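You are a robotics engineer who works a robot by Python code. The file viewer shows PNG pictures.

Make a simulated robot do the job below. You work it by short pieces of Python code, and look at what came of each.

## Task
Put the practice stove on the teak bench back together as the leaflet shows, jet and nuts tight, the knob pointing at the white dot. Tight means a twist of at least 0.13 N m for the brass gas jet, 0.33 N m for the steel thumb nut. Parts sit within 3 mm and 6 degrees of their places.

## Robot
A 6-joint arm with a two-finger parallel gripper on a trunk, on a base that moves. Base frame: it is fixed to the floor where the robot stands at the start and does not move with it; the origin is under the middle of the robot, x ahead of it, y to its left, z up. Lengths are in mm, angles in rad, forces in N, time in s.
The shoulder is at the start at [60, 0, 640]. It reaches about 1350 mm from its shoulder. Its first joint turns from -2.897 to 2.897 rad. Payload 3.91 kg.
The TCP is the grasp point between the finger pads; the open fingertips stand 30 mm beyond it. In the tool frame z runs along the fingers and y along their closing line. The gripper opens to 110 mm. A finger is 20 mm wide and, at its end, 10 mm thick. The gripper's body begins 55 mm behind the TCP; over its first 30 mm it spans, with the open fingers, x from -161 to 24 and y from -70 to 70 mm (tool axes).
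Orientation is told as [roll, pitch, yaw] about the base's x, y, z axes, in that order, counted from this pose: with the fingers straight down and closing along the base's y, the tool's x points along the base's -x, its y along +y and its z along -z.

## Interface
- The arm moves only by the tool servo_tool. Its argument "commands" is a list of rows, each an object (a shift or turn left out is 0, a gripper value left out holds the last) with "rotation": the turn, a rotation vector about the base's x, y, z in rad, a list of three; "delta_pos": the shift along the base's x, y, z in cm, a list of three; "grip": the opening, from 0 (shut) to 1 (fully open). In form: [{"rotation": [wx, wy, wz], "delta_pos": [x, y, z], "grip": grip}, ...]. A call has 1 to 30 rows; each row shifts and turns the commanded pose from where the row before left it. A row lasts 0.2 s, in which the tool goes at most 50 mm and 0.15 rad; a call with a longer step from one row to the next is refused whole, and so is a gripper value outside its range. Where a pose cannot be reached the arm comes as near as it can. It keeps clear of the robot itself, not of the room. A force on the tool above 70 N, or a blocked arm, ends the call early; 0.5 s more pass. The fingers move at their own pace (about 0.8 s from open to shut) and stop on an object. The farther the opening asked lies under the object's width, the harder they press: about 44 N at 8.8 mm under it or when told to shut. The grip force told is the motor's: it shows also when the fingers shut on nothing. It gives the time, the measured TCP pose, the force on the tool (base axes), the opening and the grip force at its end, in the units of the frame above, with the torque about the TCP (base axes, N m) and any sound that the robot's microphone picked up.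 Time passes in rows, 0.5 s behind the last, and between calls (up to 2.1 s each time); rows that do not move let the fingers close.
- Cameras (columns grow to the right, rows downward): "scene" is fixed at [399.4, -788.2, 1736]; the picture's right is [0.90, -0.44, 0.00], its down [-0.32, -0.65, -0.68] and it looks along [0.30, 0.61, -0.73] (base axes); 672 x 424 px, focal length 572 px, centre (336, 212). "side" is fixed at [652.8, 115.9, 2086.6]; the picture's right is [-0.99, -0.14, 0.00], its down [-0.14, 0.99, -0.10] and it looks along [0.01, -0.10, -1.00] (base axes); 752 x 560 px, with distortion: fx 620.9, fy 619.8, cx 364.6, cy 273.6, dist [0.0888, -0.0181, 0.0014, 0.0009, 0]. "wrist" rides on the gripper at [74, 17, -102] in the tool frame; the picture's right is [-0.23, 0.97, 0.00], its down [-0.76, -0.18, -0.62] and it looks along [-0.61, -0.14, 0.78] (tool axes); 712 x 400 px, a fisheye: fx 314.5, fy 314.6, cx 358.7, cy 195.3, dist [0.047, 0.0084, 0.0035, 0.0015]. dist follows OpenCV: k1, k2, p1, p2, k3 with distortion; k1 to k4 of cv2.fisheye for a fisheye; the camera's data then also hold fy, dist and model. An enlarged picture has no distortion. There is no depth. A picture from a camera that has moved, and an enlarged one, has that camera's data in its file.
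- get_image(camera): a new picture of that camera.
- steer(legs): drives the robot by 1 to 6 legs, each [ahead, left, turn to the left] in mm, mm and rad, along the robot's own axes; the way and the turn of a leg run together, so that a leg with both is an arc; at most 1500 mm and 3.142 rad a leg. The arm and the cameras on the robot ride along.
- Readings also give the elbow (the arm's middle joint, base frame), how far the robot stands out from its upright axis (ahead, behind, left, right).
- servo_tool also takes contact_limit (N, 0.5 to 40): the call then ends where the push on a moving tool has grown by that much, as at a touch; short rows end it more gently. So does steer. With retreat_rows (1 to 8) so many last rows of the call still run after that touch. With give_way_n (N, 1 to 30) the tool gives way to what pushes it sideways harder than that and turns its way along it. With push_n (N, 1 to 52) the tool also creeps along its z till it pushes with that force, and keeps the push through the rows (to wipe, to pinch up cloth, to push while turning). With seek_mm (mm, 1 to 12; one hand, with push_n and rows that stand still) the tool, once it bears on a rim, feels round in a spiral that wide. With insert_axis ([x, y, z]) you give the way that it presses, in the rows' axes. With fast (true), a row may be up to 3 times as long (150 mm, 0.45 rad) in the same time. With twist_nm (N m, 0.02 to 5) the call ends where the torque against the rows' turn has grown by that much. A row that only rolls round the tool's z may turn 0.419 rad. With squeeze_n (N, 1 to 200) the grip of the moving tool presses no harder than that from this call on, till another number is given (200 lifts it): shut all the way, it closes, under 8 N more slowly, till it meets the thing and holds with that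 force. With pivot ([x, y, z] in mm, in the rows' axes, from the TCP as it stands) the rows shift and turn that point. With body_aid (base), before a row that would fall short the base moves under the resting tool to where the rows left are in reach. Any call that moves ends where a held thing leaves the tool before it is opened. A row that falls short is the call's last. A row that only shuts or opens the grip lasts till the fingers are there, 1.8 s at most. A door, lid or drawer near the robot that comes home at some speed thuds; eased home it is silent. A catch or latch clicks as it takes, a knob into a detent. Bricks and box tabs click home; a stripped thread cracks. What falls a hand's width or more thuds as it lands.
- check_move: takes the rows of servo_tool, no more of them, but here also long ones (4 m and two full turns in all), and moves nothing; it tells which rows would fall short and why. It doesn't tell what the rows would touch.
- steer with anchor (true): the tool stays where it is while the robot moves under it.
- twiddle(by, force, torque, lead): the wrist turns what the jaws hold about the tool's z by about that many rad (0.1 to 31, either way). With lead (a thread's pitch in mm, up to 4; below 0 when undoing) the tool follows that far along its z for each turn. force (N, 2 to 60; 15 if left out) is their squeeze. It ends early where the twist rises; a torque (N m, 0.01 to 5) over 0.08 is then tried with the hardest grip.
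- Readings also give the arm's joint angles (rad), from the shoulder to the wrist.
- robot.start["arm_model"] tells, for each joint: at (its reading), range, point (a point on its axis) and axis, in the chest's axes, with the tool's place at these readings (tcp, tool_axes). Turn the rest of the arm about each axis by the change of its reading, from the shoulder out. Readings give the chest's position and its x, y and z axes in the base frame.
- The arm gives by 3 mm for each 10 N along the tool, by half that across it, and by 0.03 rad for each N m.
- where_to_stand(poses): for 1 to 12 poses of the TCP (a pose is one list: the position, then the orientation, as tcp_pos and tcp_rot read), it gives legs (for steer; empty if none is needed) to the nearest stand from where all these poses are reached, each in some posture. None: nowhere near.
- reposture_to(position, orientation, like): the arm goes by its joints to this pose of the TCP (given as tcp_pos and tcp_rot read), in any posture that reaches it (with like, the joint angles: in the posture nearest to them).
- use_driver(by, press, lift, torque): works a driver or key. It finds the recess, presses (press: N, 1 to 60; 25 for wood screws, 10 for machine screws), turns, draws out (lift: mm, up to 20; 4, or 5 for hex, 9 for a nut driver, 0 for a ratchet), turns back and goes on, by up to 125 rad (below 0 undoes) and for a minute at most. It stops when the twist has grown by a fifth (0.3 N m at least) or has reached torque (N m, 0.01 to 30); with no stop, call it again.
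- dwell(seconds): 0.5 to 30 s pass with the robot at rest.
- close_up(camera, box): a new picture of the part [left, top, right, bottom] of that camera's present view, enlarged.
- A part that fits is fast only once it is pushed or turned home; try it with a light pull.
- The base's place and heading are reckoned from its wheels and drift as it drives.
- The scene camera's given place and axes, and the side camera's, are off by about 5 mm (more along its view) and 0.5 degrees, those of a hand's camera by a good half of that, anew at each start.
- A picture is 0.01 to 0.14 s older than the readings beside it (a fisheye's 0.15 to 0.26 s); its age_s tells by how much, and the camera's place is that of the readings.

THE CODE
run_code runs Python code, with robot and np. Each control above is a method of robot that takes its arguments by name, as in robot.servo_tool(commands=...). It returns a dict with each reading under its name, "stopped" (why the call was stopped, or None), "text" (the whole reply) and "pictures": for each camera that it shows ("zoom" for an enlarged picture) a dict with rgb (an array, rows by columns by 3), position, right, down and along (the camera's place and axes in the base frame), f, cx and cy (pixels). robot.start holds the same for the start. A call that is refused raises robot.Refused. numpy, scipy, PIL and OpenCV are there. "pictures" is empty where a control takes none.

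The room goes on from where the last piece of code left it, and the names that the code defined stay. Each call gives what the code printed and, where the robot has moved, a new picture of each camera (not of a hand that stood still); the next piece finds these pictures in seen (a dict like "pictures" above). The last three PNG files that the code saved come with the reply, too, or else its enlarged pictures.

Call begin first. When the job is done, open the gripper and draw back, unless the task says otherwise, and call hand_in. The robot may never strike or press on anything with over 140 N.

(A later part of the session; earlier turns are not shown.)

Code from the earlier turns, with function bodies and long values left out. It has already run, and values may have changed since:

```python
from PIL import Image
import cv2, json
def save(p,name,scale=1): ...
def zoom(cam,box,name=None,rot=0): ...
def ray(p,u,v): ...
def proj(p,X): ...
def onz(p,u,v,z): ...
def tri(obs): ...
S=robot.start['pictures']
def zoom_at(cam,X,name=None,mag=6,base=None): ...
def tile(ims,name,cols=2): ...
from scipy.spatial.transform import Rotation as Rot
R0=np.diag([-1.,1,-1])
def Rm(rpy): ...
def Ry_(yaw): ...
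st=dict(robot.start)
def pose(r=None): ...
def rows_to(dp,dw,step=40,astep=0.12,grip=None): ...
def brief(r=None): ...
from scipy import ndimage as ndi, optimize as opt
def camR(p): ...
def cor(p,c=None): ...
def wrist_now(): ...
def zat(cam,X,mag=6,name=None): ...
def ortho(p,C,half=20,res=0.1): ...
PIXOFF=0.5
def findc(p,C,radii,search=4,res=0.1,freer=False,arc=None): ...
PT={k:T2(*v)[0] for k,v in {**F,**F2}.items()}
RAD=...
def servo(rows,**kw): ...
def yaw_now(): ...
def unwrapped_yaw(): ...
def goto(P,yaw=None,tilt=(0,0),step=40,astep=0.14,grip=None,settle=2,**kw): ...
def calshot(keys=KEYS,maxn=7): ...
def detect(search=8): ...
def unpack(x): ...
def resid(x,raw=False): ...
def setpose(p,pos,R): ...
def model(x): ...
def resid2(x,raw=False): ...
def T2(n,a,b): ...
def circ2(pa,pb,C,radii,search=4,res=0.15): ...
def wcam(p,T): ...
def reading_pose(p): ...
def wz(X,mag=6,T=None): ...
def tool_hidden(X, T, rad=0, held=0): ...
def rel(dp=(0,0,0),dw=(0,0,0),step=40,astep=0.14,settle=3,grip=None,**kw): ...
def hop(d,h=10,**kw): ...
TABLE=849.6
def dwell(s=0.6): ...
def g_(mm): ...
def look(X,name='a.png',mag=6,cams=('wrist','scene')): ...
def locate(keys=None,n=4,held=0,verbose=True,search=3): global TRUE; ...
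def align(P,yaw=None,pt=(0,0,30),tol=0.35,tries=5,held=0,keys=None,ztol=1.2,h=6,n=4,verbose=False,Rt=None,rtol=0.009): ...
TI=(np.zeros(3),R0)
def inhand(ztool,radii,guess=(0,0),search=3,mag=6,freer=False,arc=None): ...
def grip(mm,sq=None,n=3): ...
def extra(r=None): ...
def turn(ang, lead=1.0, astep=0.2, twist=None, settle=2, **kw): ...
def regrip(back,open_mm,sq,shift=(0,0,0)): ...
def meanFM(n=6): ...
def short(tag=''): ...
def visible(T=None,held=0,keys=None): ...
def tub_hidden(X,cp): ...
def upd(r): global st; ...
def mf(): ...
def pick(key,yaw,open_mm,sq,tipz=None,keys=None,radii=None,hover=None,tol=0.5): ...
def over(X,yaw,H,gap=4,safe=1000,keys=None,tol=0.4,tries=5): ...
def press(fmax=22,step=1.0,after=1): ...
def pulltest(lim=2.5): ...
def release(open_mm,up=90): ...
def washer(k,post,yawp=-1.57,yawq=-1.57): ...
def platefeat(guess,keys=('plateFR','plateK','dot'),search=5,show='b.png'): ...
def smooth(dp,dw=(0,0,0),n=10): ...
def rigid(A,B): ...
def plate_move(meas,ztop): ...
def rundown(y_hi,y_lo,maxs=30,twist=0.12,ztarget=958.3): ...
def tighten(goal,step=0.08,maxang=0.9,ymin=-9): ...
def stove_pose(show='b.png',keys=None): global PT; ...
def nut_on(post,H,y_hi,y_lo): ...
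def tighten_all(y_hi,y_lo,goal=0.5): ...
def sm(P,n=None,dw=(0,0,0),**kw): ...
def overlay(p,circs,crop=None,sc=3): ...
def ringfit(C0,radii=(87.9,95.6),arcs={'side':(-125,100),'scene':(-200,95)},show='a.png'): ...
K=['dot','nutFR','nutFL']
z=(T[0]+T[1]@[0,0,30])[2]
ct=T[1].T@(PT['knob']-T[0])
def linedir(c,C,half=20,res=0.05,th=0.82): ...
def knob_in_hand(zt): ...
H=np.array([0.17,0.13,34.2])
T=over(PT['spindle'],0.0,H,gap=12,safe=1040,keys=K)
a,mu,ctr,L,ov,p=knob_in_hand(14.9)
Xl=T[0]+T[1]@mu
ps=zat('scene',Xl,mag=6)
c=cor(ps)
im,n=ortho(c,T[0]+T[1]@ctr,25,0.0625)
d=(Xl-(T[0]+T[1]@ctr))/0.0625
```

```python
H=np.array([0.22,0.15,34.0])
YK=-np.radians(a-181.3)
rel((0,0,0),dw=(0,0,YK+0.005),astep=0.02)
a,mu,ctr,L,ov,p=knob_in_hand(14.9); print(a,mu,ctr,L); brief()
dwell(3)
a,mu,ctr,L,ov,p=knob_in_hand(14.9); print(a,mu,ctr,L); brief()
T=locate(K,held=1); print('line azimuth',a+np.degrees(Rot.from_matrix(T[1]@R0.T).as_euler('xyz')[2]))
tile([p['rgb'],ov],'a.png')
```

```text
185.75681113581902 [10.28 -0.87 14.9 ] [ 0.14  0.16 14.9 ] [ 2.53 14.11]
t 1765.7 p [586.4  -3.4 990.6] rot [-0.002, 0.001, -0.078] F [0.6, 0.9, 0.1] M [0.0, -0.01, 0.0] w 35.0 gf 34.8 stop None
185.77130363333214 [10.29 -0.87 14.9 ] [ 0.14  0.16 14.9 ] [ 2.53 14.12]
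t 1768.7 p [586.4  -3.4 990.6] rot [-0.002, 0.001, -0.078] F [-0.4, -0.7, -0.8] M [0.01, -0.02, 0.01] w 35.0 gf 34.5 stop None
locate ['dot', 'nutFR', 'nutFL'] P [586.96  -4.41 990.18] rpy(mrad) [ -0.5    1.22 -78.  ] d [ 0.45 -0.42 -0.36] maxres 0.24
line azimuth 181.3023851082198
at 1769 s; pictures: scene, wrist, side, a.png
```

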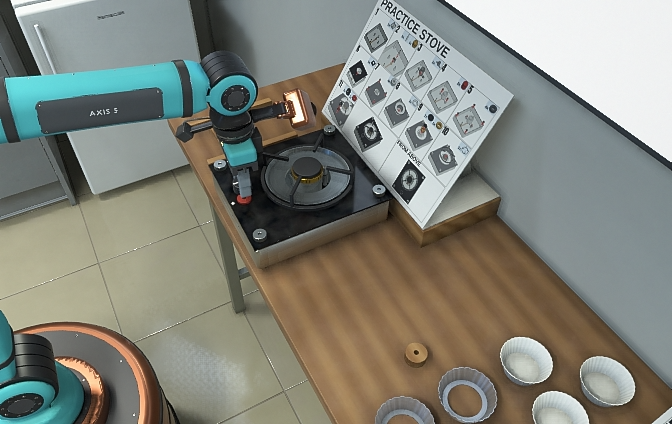

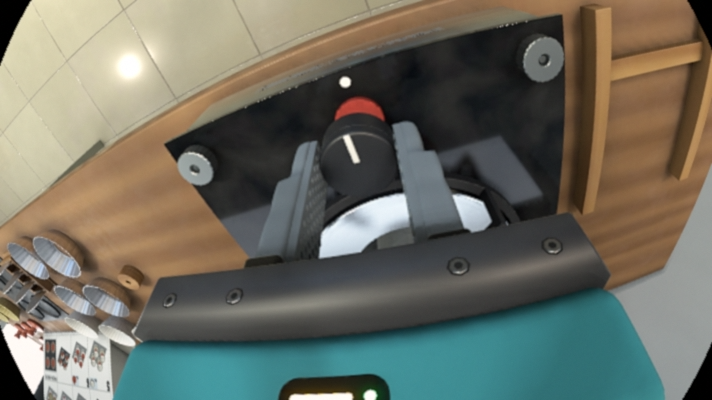

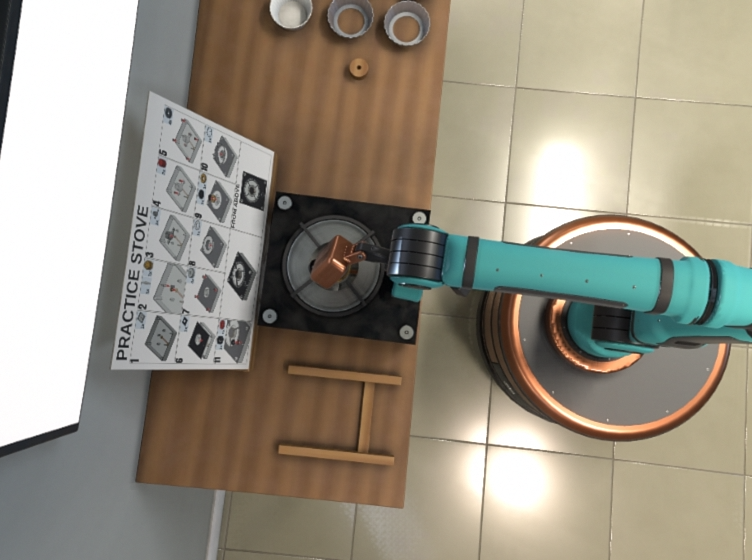

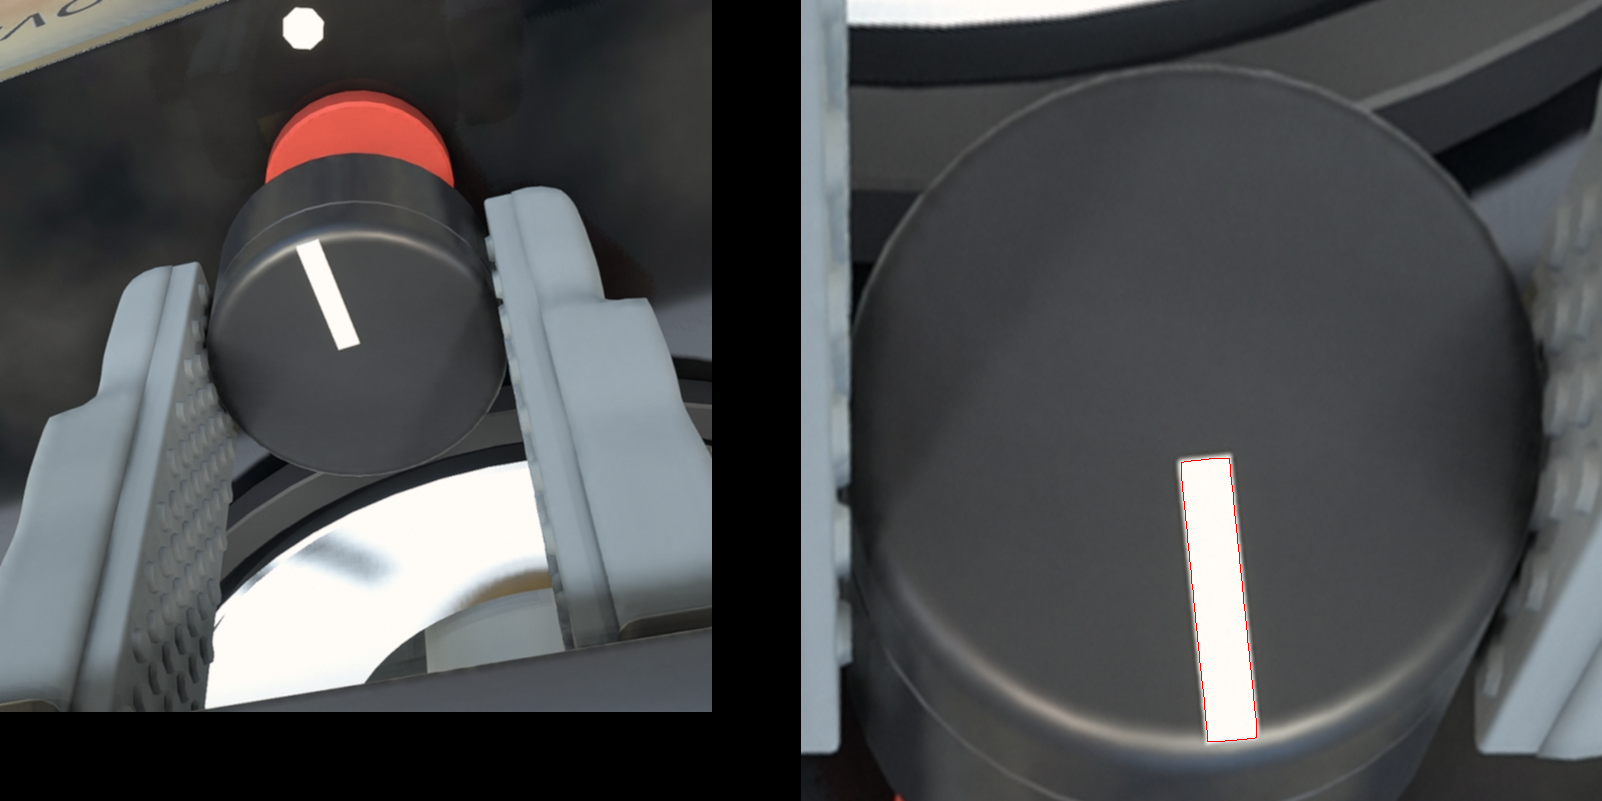

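```python
YK=-0.078
rel((0,0.5,-8),step=3)
T=align(PT['spindle']+[0,0,2],YK,pt=H,held=1,tol=0.35,tries=6,keys=K,h=3,ztol=1.2,verbose=True)
for i in range(8):
    rel((0,0,-1.0),step=0.5); f=mf(); print(f,st['tcp_pos'])
    if f[2]>3: break
T=locate(K,held=1); print(T[0]+T[1]@H)
a,mu,ctr,L,ov,p=knob_in_hand(14.9); print(a,mu,ctr,L)
ps=zat('scene',PT['spindle'],mag=6)
tile([ps['rgb'],p['rgb']],'a.png')
```

```text
locate ['dot', 'nutFR', 'nutFL'] P [587.12  -3.5  982.89] rpy(mrad) [ -1.13   1.58 -78.73] d [-0.35 -0.58  0.31] maxres 0.37
  align err [-0.17 -0.13 -2.49] rot [ 1.   -1.66  0.73]
locate ['dot', 'nutFR', 'nutFL'] P [586.96  -3.25 979.94] rpy(mrad) [ -1.47   2.35 -78.2 ] d [-0.2  -0.6  -0.27] maxres 0.31
  align err [ 0.01 -0.37  0.46] rot [ 1.29 -2.46  0.2 ]
locate ['dot', 'nutFR', 'nutFL'] P [587.52  -3.75 980.48] rpy(mrad) [ -1.36   2.36 -78.53] d [-0.24 -0.3   0.08] maxres 0.33
  align err [-0.55  0.13 -0.08] rot [ 1.17 -2.45  0.53]
locate ['dot', 'nutFR', 'nutFL'] P [586.82  -4.31 980.21] rpy(mrad) [ -1.42   1.54 -78.53] d [ 0.51 -0.43  0.18] maxres 0.34
  align err [0.13 0.68 0.19] rot [ 1.29 -1.65  0.53]
locate ['dot', 'nutFR', 'nutFL'] P [586.97  -3.52 980.74] rpy(mrad) [ -1.27   2.58 -78.22] d [ 0.22 -0.07  0.16] maxres 0.36
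  align err [ 0.01 -0.11 -0.34] rot [ 1.06 -2.67  0.21]
[ 0.28  0.02 -0.17] [587.4, -2.4, 979.7]
[ 0.54 -0.55  0.48] [587.9, -2.2, 979.1]
[ 0.88 -1.27  0.79] [586.9, -2.7, 977.4]
[ 0.21 -1.14  0.5 ] [587.5, -2.1, 976.4]
[ 0.18 -1.32  0.44] [587.0, -1.5, 976.2]
[ 0.01 -1.71  0.77] [586.8, -2.3, 974.8]
[-0.35 -1.57  0.58] [587.7, -2.5, 973.2]
[ 0.21 -0.38 -0.16] [587.4, -2.7, 971.7]
locate ['dot', 'nutFR', 'nutFL'] P [586.95  -3.31 972.2 ] rpy(mrad) [ -1.29  -0.53 -78.09] d [-0.65 -0.87  0.04] maxres 0.30
[586.76  -3.18 938.2 ]
185.82305660582875 [10.29 -0.87 14.9 ] [ 0.14  0.16 14.9 ] [ 2.54 14.14]
at 1788 s; pictures: scene, wrist, side, a.png
```

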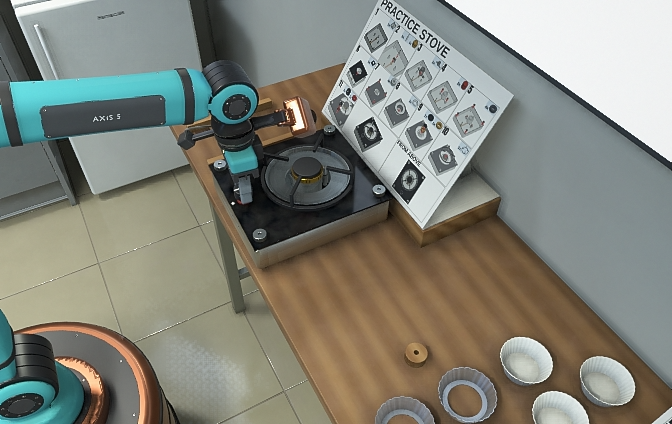

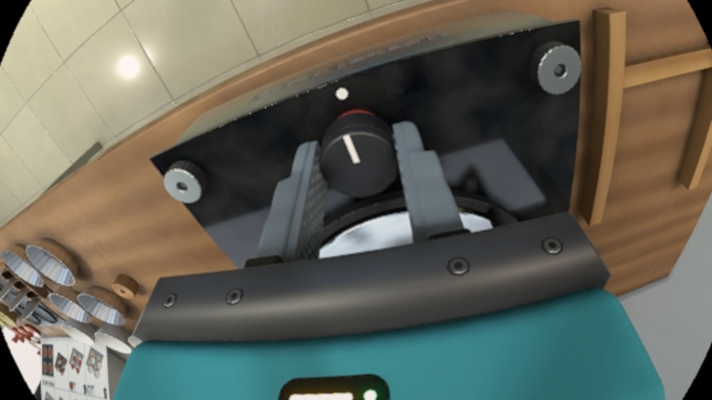

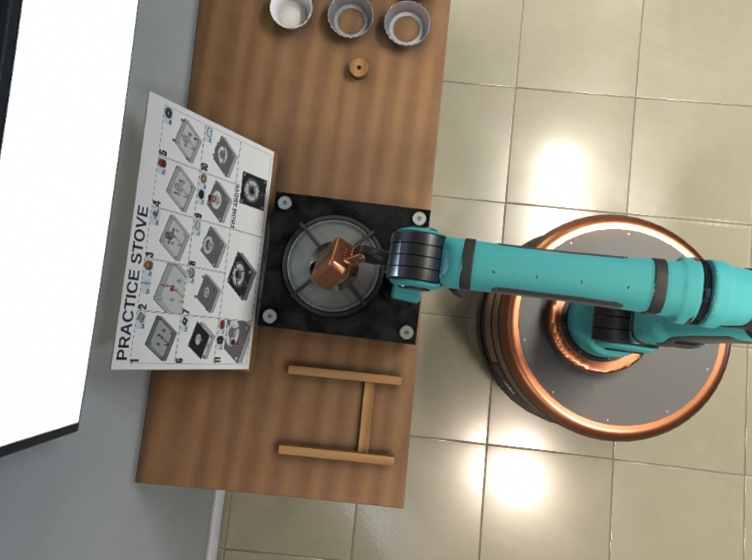

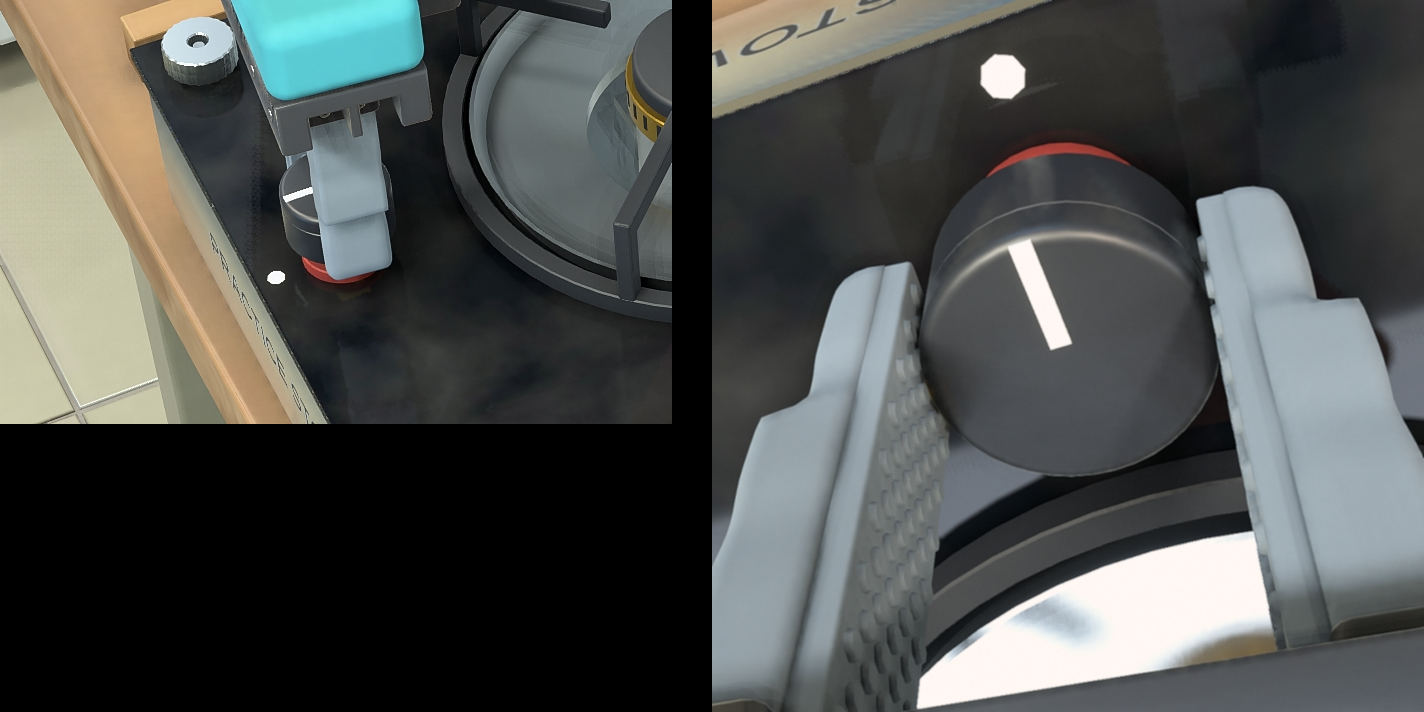

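```python
rel((0,-0.2,0),step=0.4)
for i in range(14):
    rel((0,0,-1.0),step=0.5); f=mf(); print(f,st['tcp_pos'])
    if f[2]>4 or 'heard' in st['text']: break
T=locate(K,held=1); print(T[0]+T[1]@H)
a,mu,ctr,L,ov,p=knob_in_hand(14.9); print(a,mu,ctr,L,'azimuth',a+np.degrees(Rot.from_matrix(T[1]@R0.T).as_euler('xyz')[2]))
ps=zat('scene',PT['spindle'],mag=6)
tile([ps['rgb'],p['rgb']],'a.png')
```

```text
[ 0.31 -0.56  0.18] [587.2, -2.8, 971.5]
[0.88 0.1  0.09] [587.0, -3.4, 970.5]
[-0.05 -0.57  0.02] [587.7, -2.5, 969.8]
[ 0.44 -0.94  0.45] [587.6, -2.6, 967.6]
[ 0.48 -0.22 -0.27] [587.8, -2.4, 967.9]
[ 0.79 -0.35 -0.16] [586.6, -2.6, 966.2]
[ 0.45 -0.43 -0.13] [586.7, -2.5, 966.2]
[1.25 0.37 1.95] [587.5, -2.8, 965.8]
[ 0.47 -0.58  5.28] [587.5, -2.7, 965.7]
locate ['dot', 'nutFR', 'nutFL'] P [586.7   -3.46 965.36] rpy(mrad) [ -1.94   0.61 -78.43] d [-0.64 -0.48 -0.05] maxres 0.33
[586.47  -3.35 931.36]
185.84326736491158 [10.31 -0.87 14.9 ] [ 0.17  0.16 14.9 ] [ 2.57 14.26] azimuth 181.34932959035388
at 1799 s; pictures: scene, wrist, side, a.png
```

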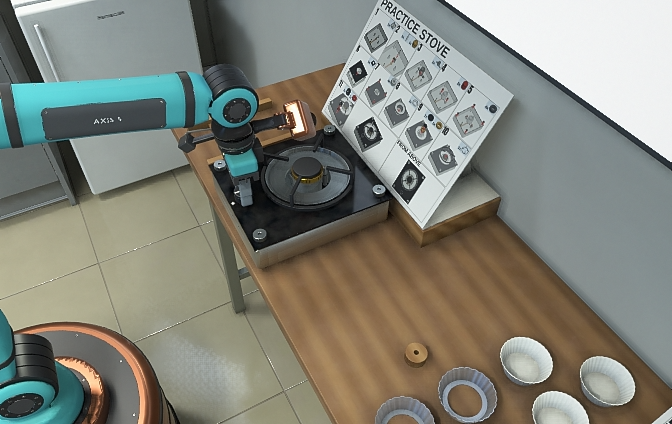

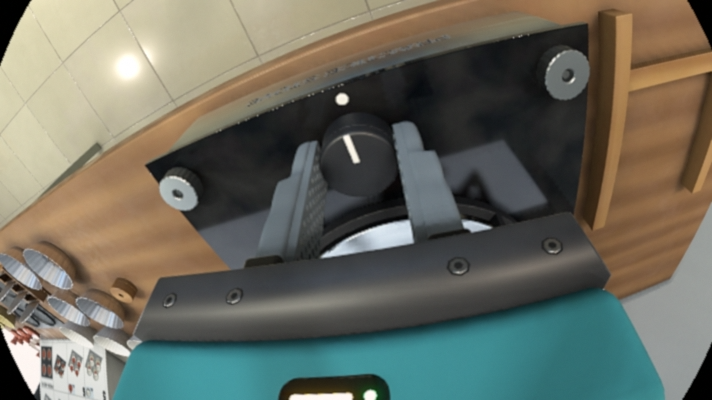

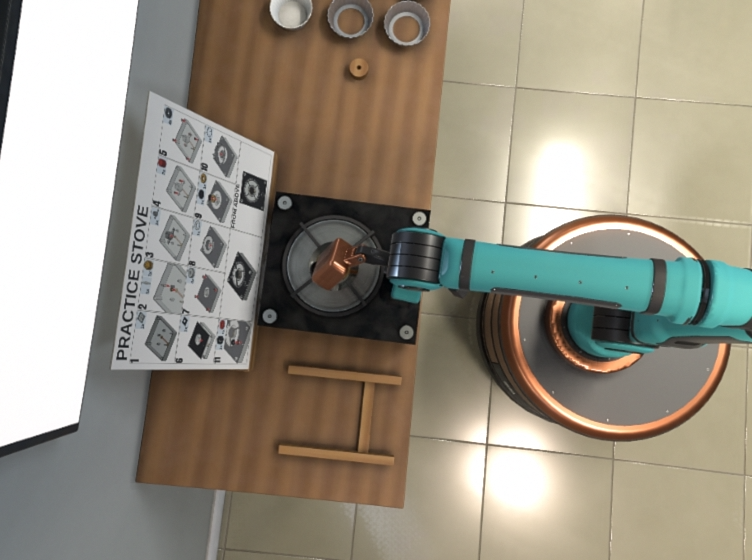

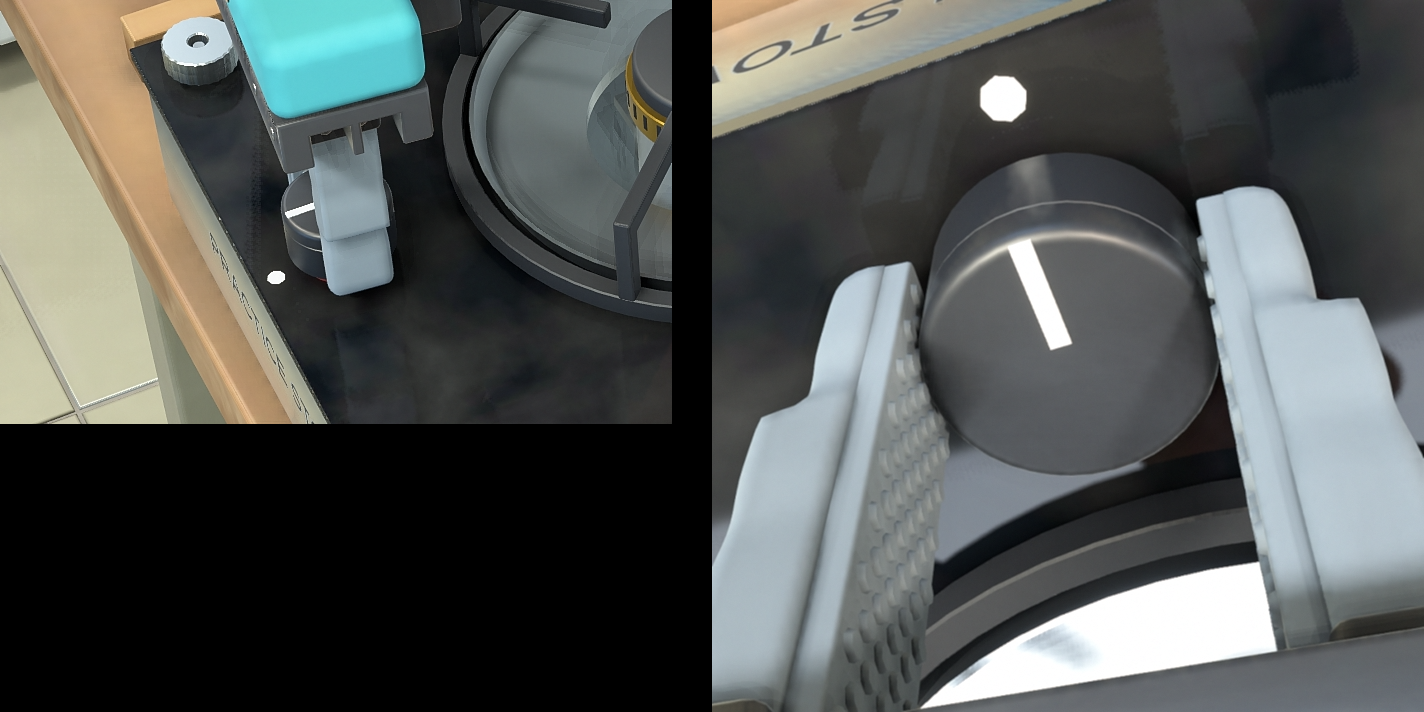

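```python
sn=press(fmax=20); print('snapped',sn)
T=locate(K,held=1); print(T[0]+T[1]@H)
ok=pulltest(); print('holds',ok, mf())
T=locate(K,held=1); print(T[0]+T[1]@H)
a,mu,ctr,L,ov,p=knob_in_hand(14.9); print(a,mu,ctr,L,'azimuth',a+np.degrees(Rot.from_matrix(T[1]@R0.T).as_euler('xyz')[2]))
```

```text
press [ 0.5  -0.9   7.67] z 965.7
  *** heard: snap at t 1801.3
  press [ 0.05 -1.14 10.51] z 965.7
snapped True
locate ['dot', 'nutFR', 'nutFL'] P [586.78  -3.34 965.3 ] rpy(mrad) [ -2.11  -0.57 -79.21] d [-0.61 -0.48 -0.11] maxres 0.37
[586.59  -3.25 931.3 ]
  pull [2.5  1.05 4.83] z 966.0
  pull [ 3.62 -2.25  2.84] z 966.0
  pull [ 0.33 -1.88  0.53] z 966.0
  pull [-0.32 -1.72  0.39] z 966.0
  pull [-0.41 -1.43 -3.03] z 966.0
holds True [-0.25 -1.92 -0.59]
locate ['dot', 'nutFR', 'nutFL'] P [587.1   -3.65 966.31] rpy(mrad) [ -2.9    1.73 -80.07] d [-0.31 -0.75  0.49] maxres 0.44
[586.83  -3.58 932.31]
186.2601795971162 [10.37 -0.95 14.9 ] [ 0.23  0.16 14.9 ] [ 2.55 14.24] azimuth 181.6726062161296
at 1810 s; pictures: scene, wrist, side, 2314_zoom.png, 2315_zoom.png, 2316_zoom.png
```

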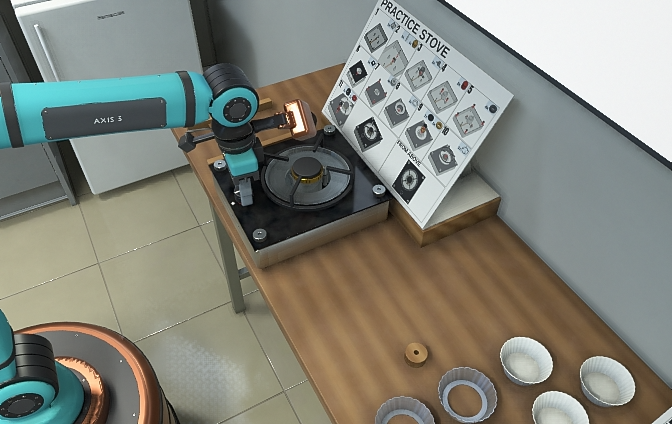

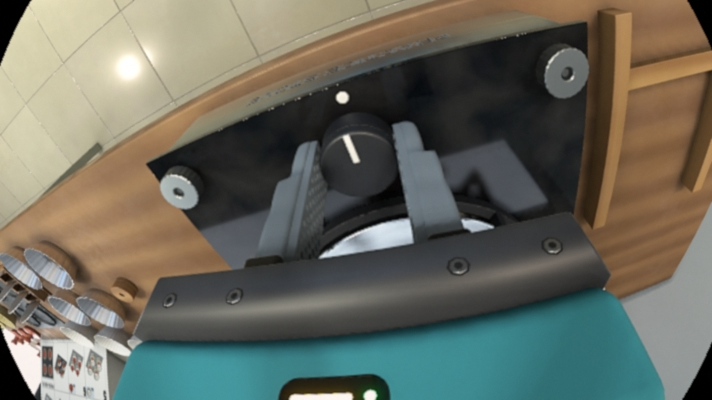

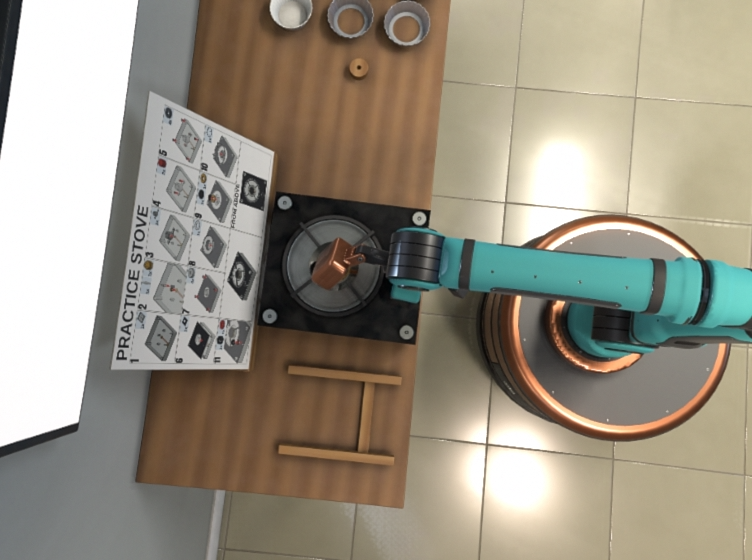

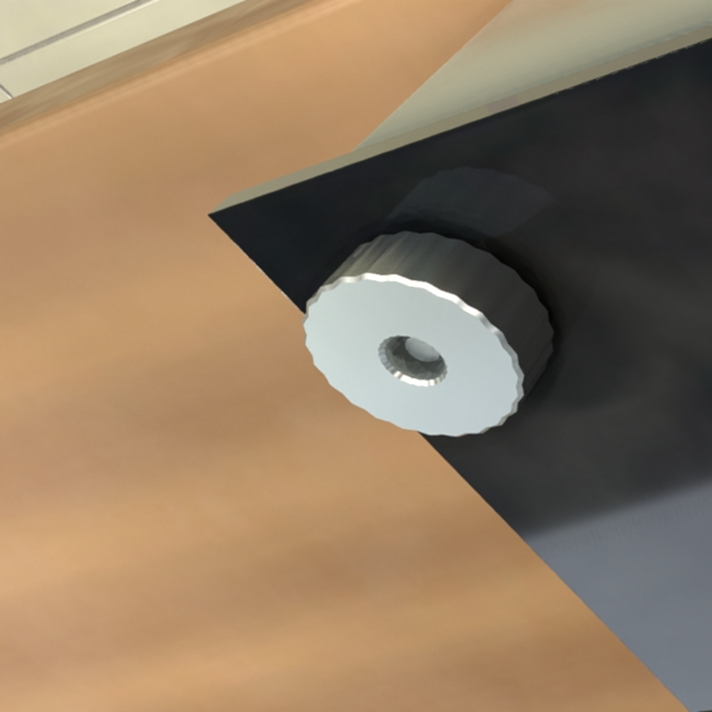

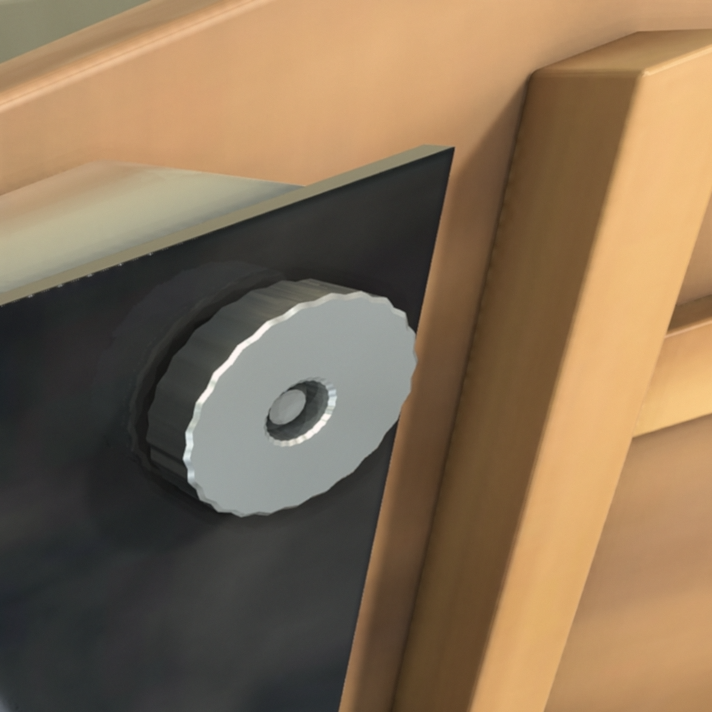

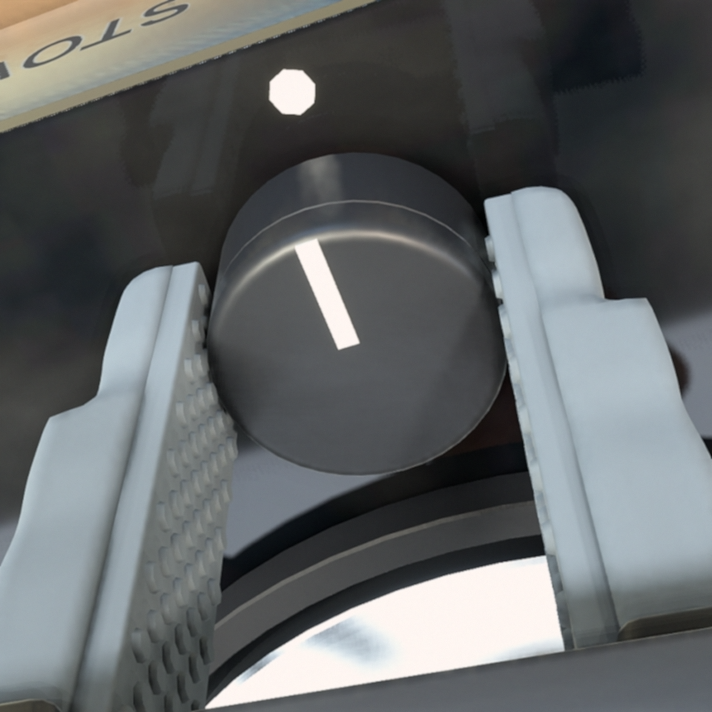

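```python
rel((0,0,-0.3),step=0.3)
release(52,up=100); brief()
goto([500,330,1120],0.0,step=35,grip=1.0); dwell(2); brief()
Ck=np.array([586.7,-3.5,951.0])
pa=zat('side',Ck,mag=6); pb=zat('scene',Ck,mag=6); obs=[]; ims=[]
for p in (pa,pb):
    a,mu,L,ov=linedir(cor(p),Ck,th=0.7); print('knob line',a,mu,L); obs.append((cor(p),*proj(cor(p),np.r_[mu,Ck[2]])))
print(tri(obs))
X,rs,ov,s=findc(cor(pa),PT['dot'],[2.97],search=2,res=0.05,freer=True); print('dot',X,np.degrees(np.arctan2(X[1]-Ck[1],X[0]-Ck[0]))%360)
v=ringfit(np.array([724.8,-0.7,933.0])); print('ring',v)
p=zat('side',np.array([703,-1,930.]),mag=3); im,n=ortho(cor(p),np.array([703,-1,937.]),175,0.35)
tile([im,cv2.resize(pb['rgb'],None,fx=1.4,fy=1.4)],'b.png')
```

```text
t 1815.2 p [ 588.1   -1.8 1067. ] rot [-0.002, 0.004, -0.079] F [-0.5, 1.0, -0.3] M [0.02, 0.0, 0.02] w 51.6 gf 0.0 stop None
t 1820.5 p [ 499.2  328.6 1118.5] rot [-0.001, 0.002, 0.003] F [-0.8, -0.5, 0.8] M [0.02, 0.01, 0.0] w 109.8 gf 0.2 stop None
knob line 181.74121617176124 [576.59  -3.92] [ 2.58 13.99]
knob line 182.0938794698259 [577.11  -2.5 ] [ 2.78 14.05]
(array([576.74,  -3.8 , 952.32]), [0.06529419491570111, 0.06529419491565612])
dot [562.51  -3.97 926.  ] 181.10662990914506
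ring [724.77  -0.22 932.46  -0.24   0.8 ]
at 1821 s; pictures: scene, wrist, side, a.png
```

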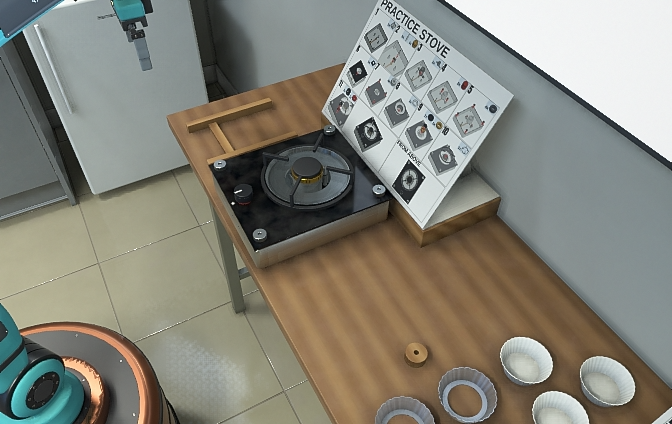

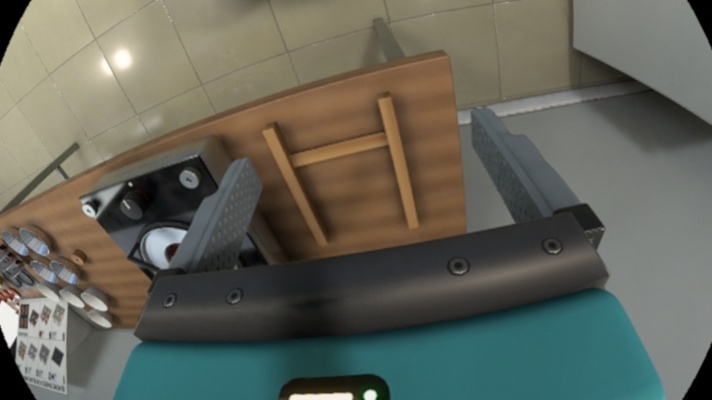

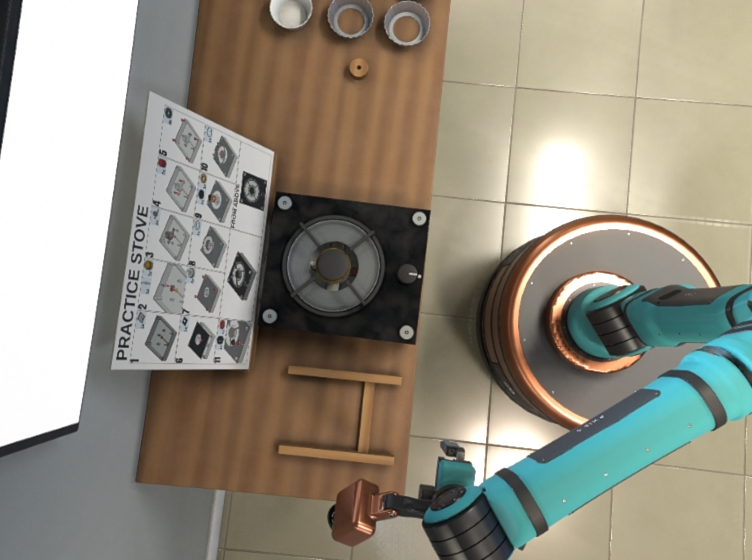

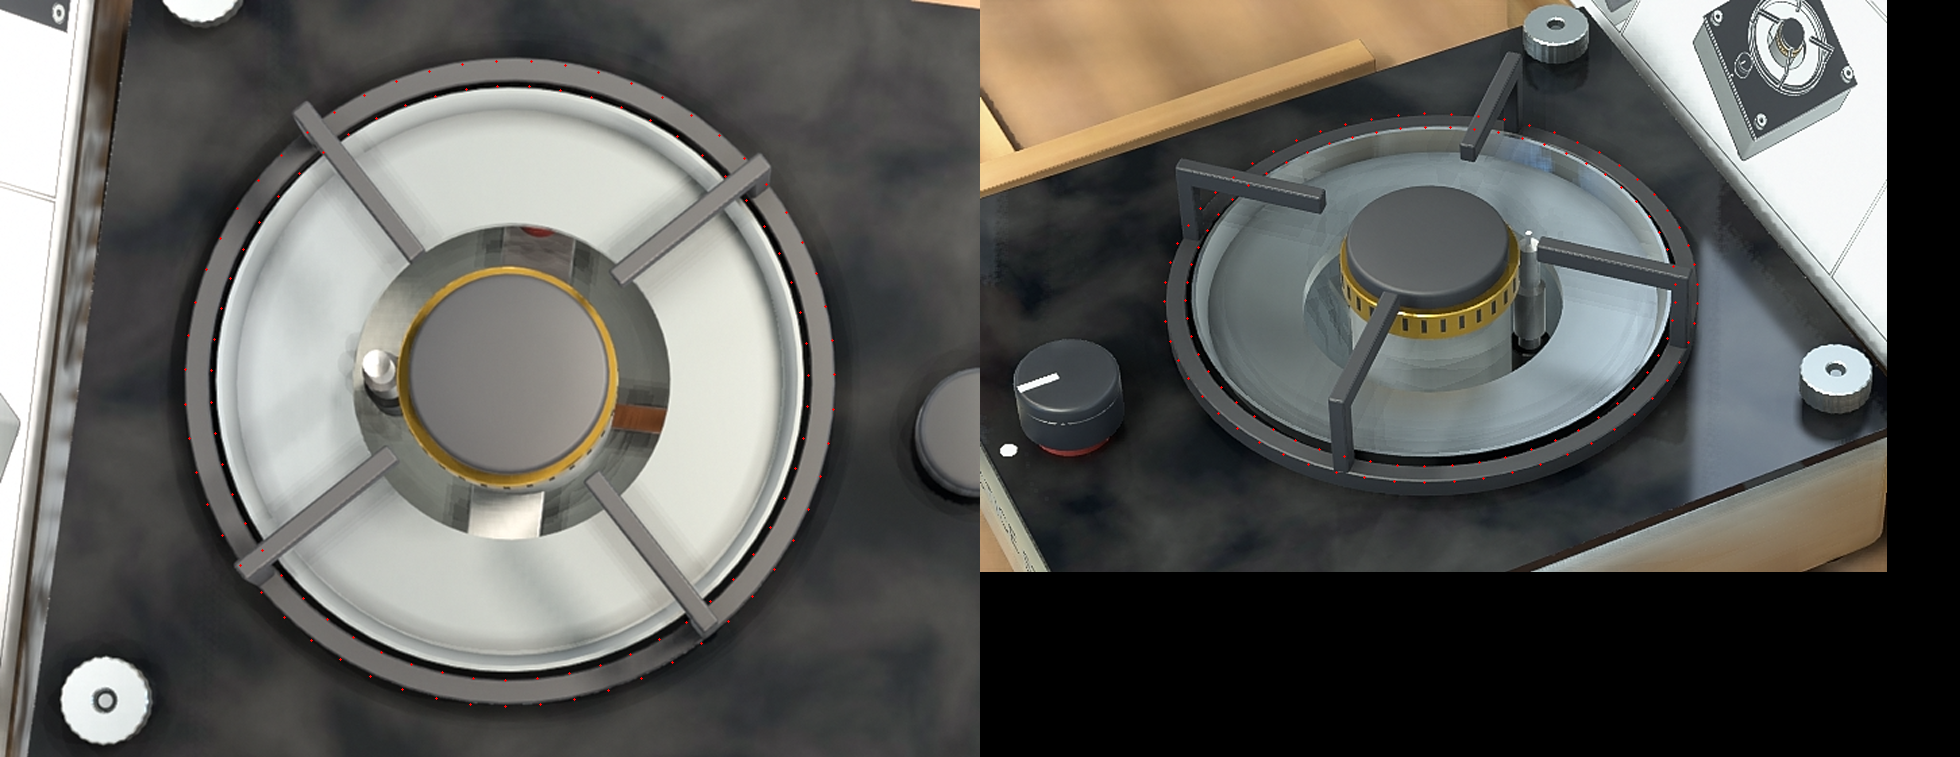

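```python
a=robot.close_up(camera='side',box=[222,250,262,304])['pictures']['zoom']['rgb']
b=robot.close_up(camera='side',box=[236,166,272,216])['pictures']['zoom']['rgb']
c=robot.close_up(camera='scene',box=[350,114,388,154])['pictures']['zoom']['rgb']
print(a.shape,b.shape,c.shape)
p=zat('side',np.array([703,-1,930.]),mag=3); im,n=ortho(cor(p),np.array([703,-1,950.]),175,0.45)
tile([np.rot90(a,-1).copy(),np.rot90(b,-1).copy(),cv2.resize(c,None,fx=1.6,fy=1.6,interpolation=cv2.INTER_CUBIC),im],'a.png',2)
```

```text
(561, 752, 3) (561, 752, 3) (424, 672, 3)
at 1821 s; pictures: none, as the robot has not moved
```

```python
tile([np.rot90(a,-1).copy(),np.rot90(b,-1).copy()],'a.png',2)
Image.fromarray(cv2.resize(c,None,fx=1.6,fy=1.6,interpolation=cv2.INTER_CUBIC)).save('b.png')
Image.fromarray(im).save('c.png')
```

```text
at 1821 s; pictures: a.png, b.png, c.png
```

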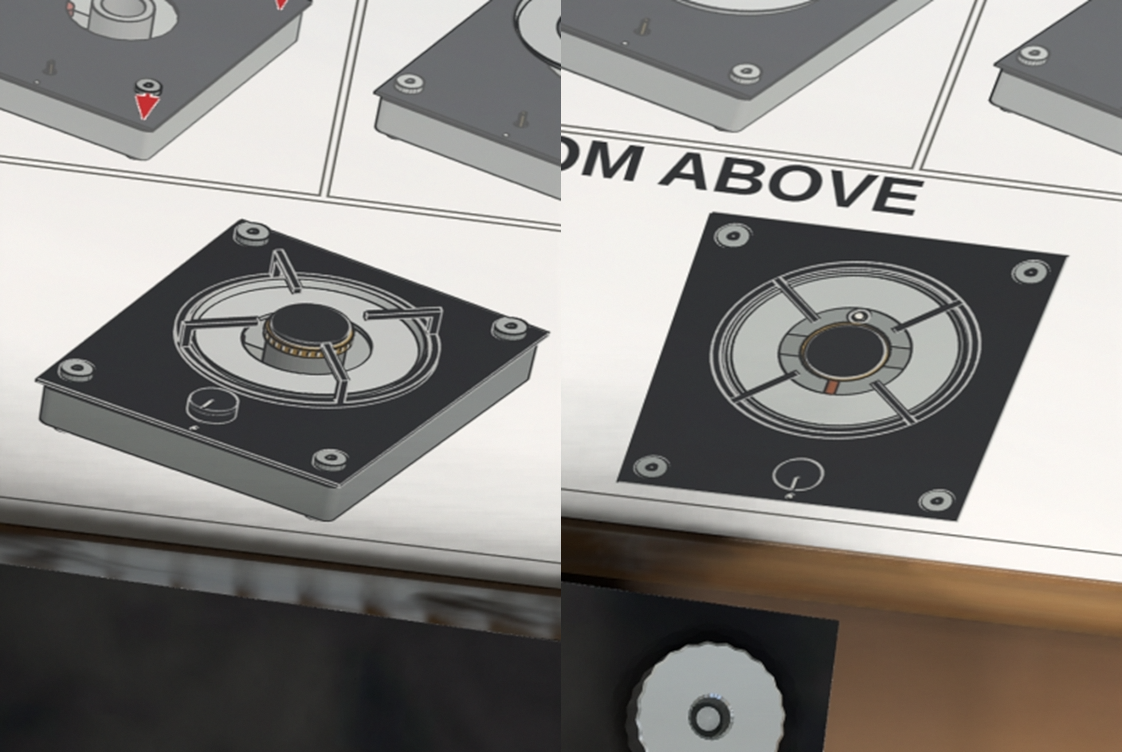

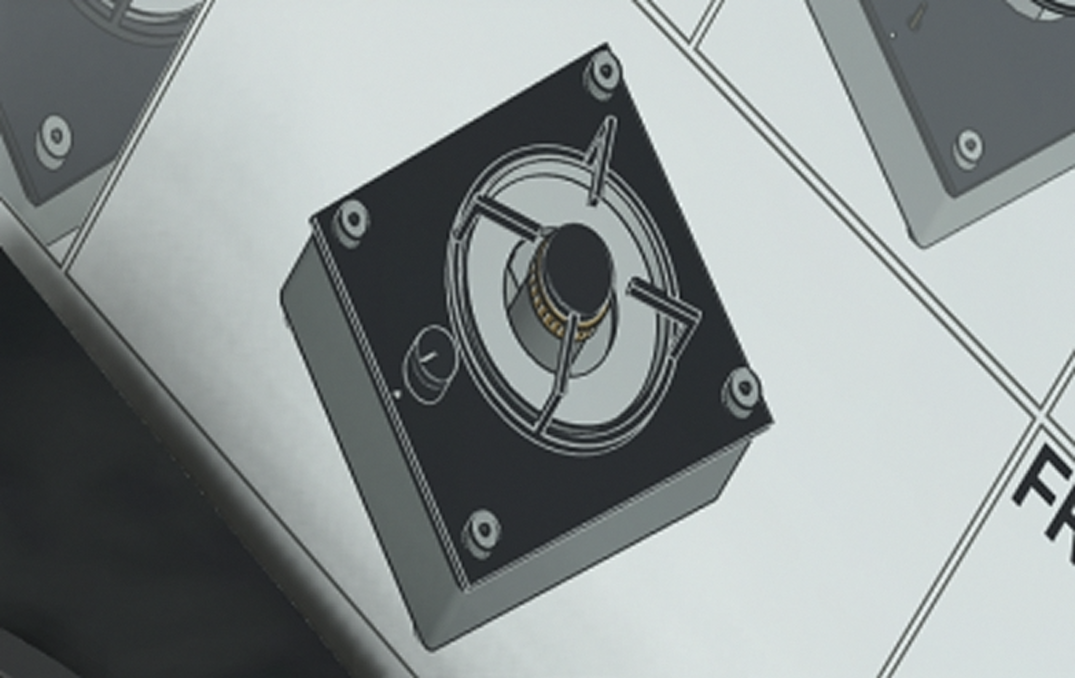

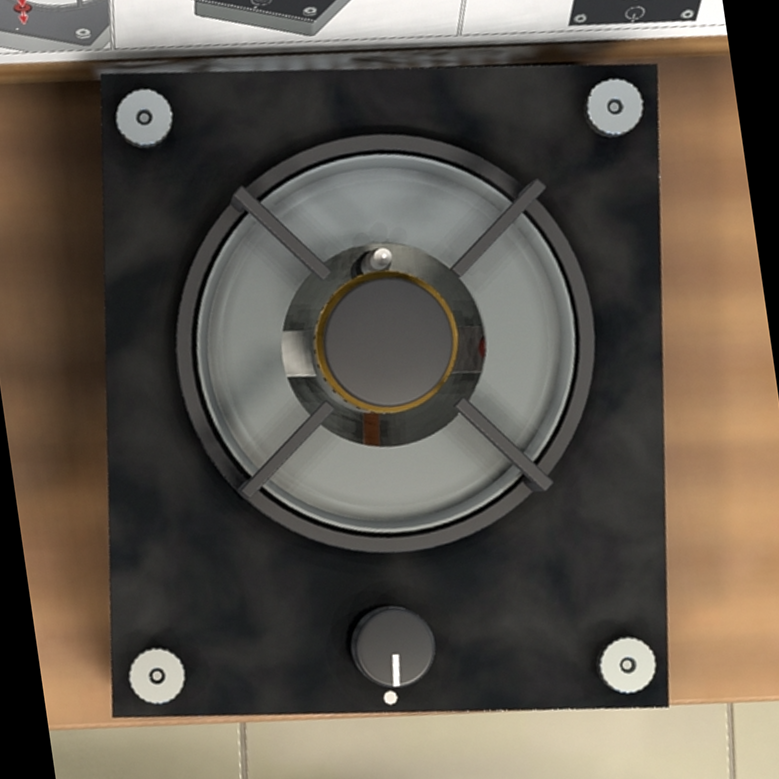

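```python
goto([700,60,1120],1.57,step=35,grip=0.0,astep=0.12); goto([760,20,1070],1.57,step=20); dwell(1); brief()
# leaflet point under the side camera's pixel (243,277)
c=cor(robot.get_image(camera='side')['pictures']['side'])
best=min(((np.linalg.norm(proj(c,np.array([865+0.604*(z-904),y,z]))-[243,277]),y,z) for y in np.arange(-60,80,1.) for z in np.arange(905,1050,1.)))
XL=np.array([865+0.604*(best[2]-904),best[1],best[2]]); print(best,XL)
pL=wz(XL,3.5); Image.fromarray(pL['rgb']).save('a.png')
```

```text
t 1827.1 p [ 760.    21.8 1071.5] rot [-0.003, -0.003, 1.571] F [0.3, -0.3, 0.8] M [0.01, 0.01, -0.01] w 0.1 gf 15.2 stop None
Traceback (most recent call last):
  File "code113", line 3, in <module>
    c=cor(robot.get_image(camera='side')['pictures']['side'])
  File "code11", line 7, in cor
    c=CORR[p['cam']] if c is None else c
           ~^^^^^^^
KeyError: 'cam'
at 1827 s; pictures: scene, wrist, side
```

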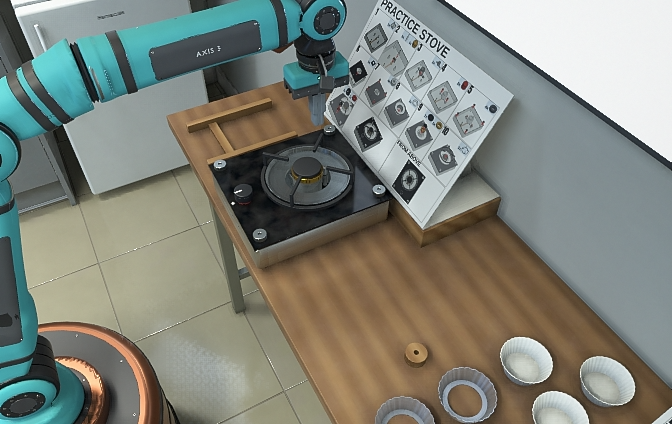

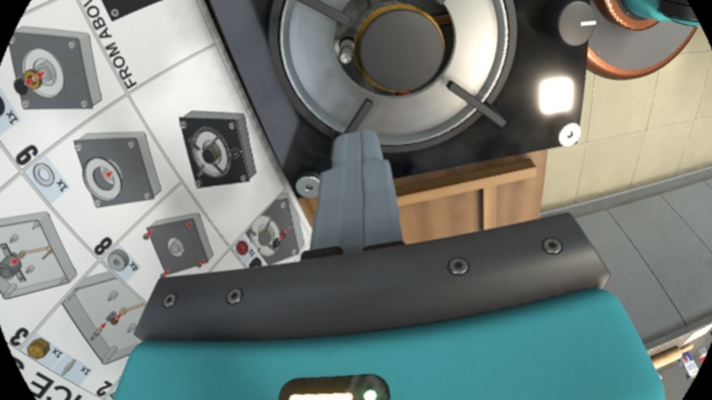

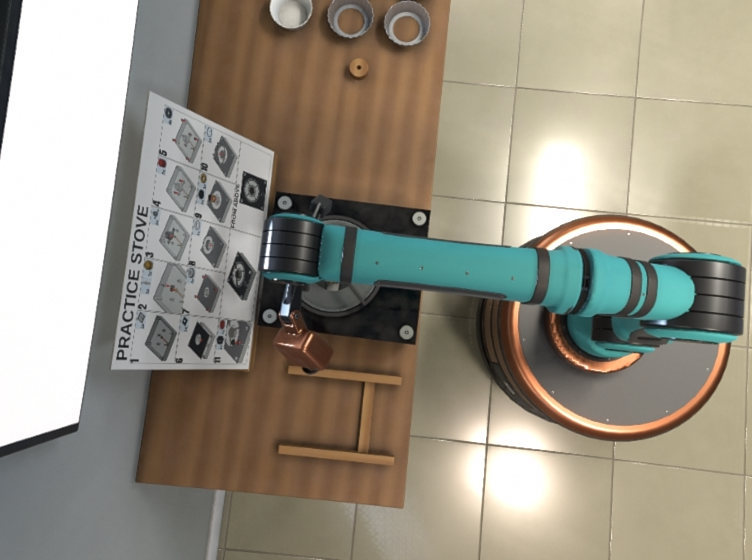

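```python
c=wcam(S['wrist'],pose())
best=min(((np.linalg.norm(proj(c,np.array([865+0.604*(z-904),y,z]))-[216,149]),y,z) for y in np.arange(-60,80,2.) for z in np.arange(905,1050,2.)))
XL=np.array([865+0.604*(best[2]-904),best[1],best[2]]); print(best,XL)
pL=wz(XL,5); cL=wcam(pL,pose())
eu=np.array([0,-1,0.]); ev=-np.array([0.604,0,1])/np.hypot(0.604,1)
res=0.085; gu=(np.arange(1300)-650)*res; gv=(np.arange(1100)-550)*res
X=XL+gu[None,:,None]*eu+gv[:,None,None]*ev
uv=proj(cL,X.reshape(-1,3)).reshape(1100,1300,2).astype(np.float32)-PIXOFF
LR=cv2.remap(np.ascontiguousarray(pL['rgb']),uv[...,0],uv[...,1],cv2.INTER_CUBIC)
Image.fromarray(LR).save('a.png')
```

```text
(np.float64(0.9427945600379352), np.float64(42.0), np.float64(949.0)) [892.18  42.   949.  ]
at 1827 s; pictures: a.png
```

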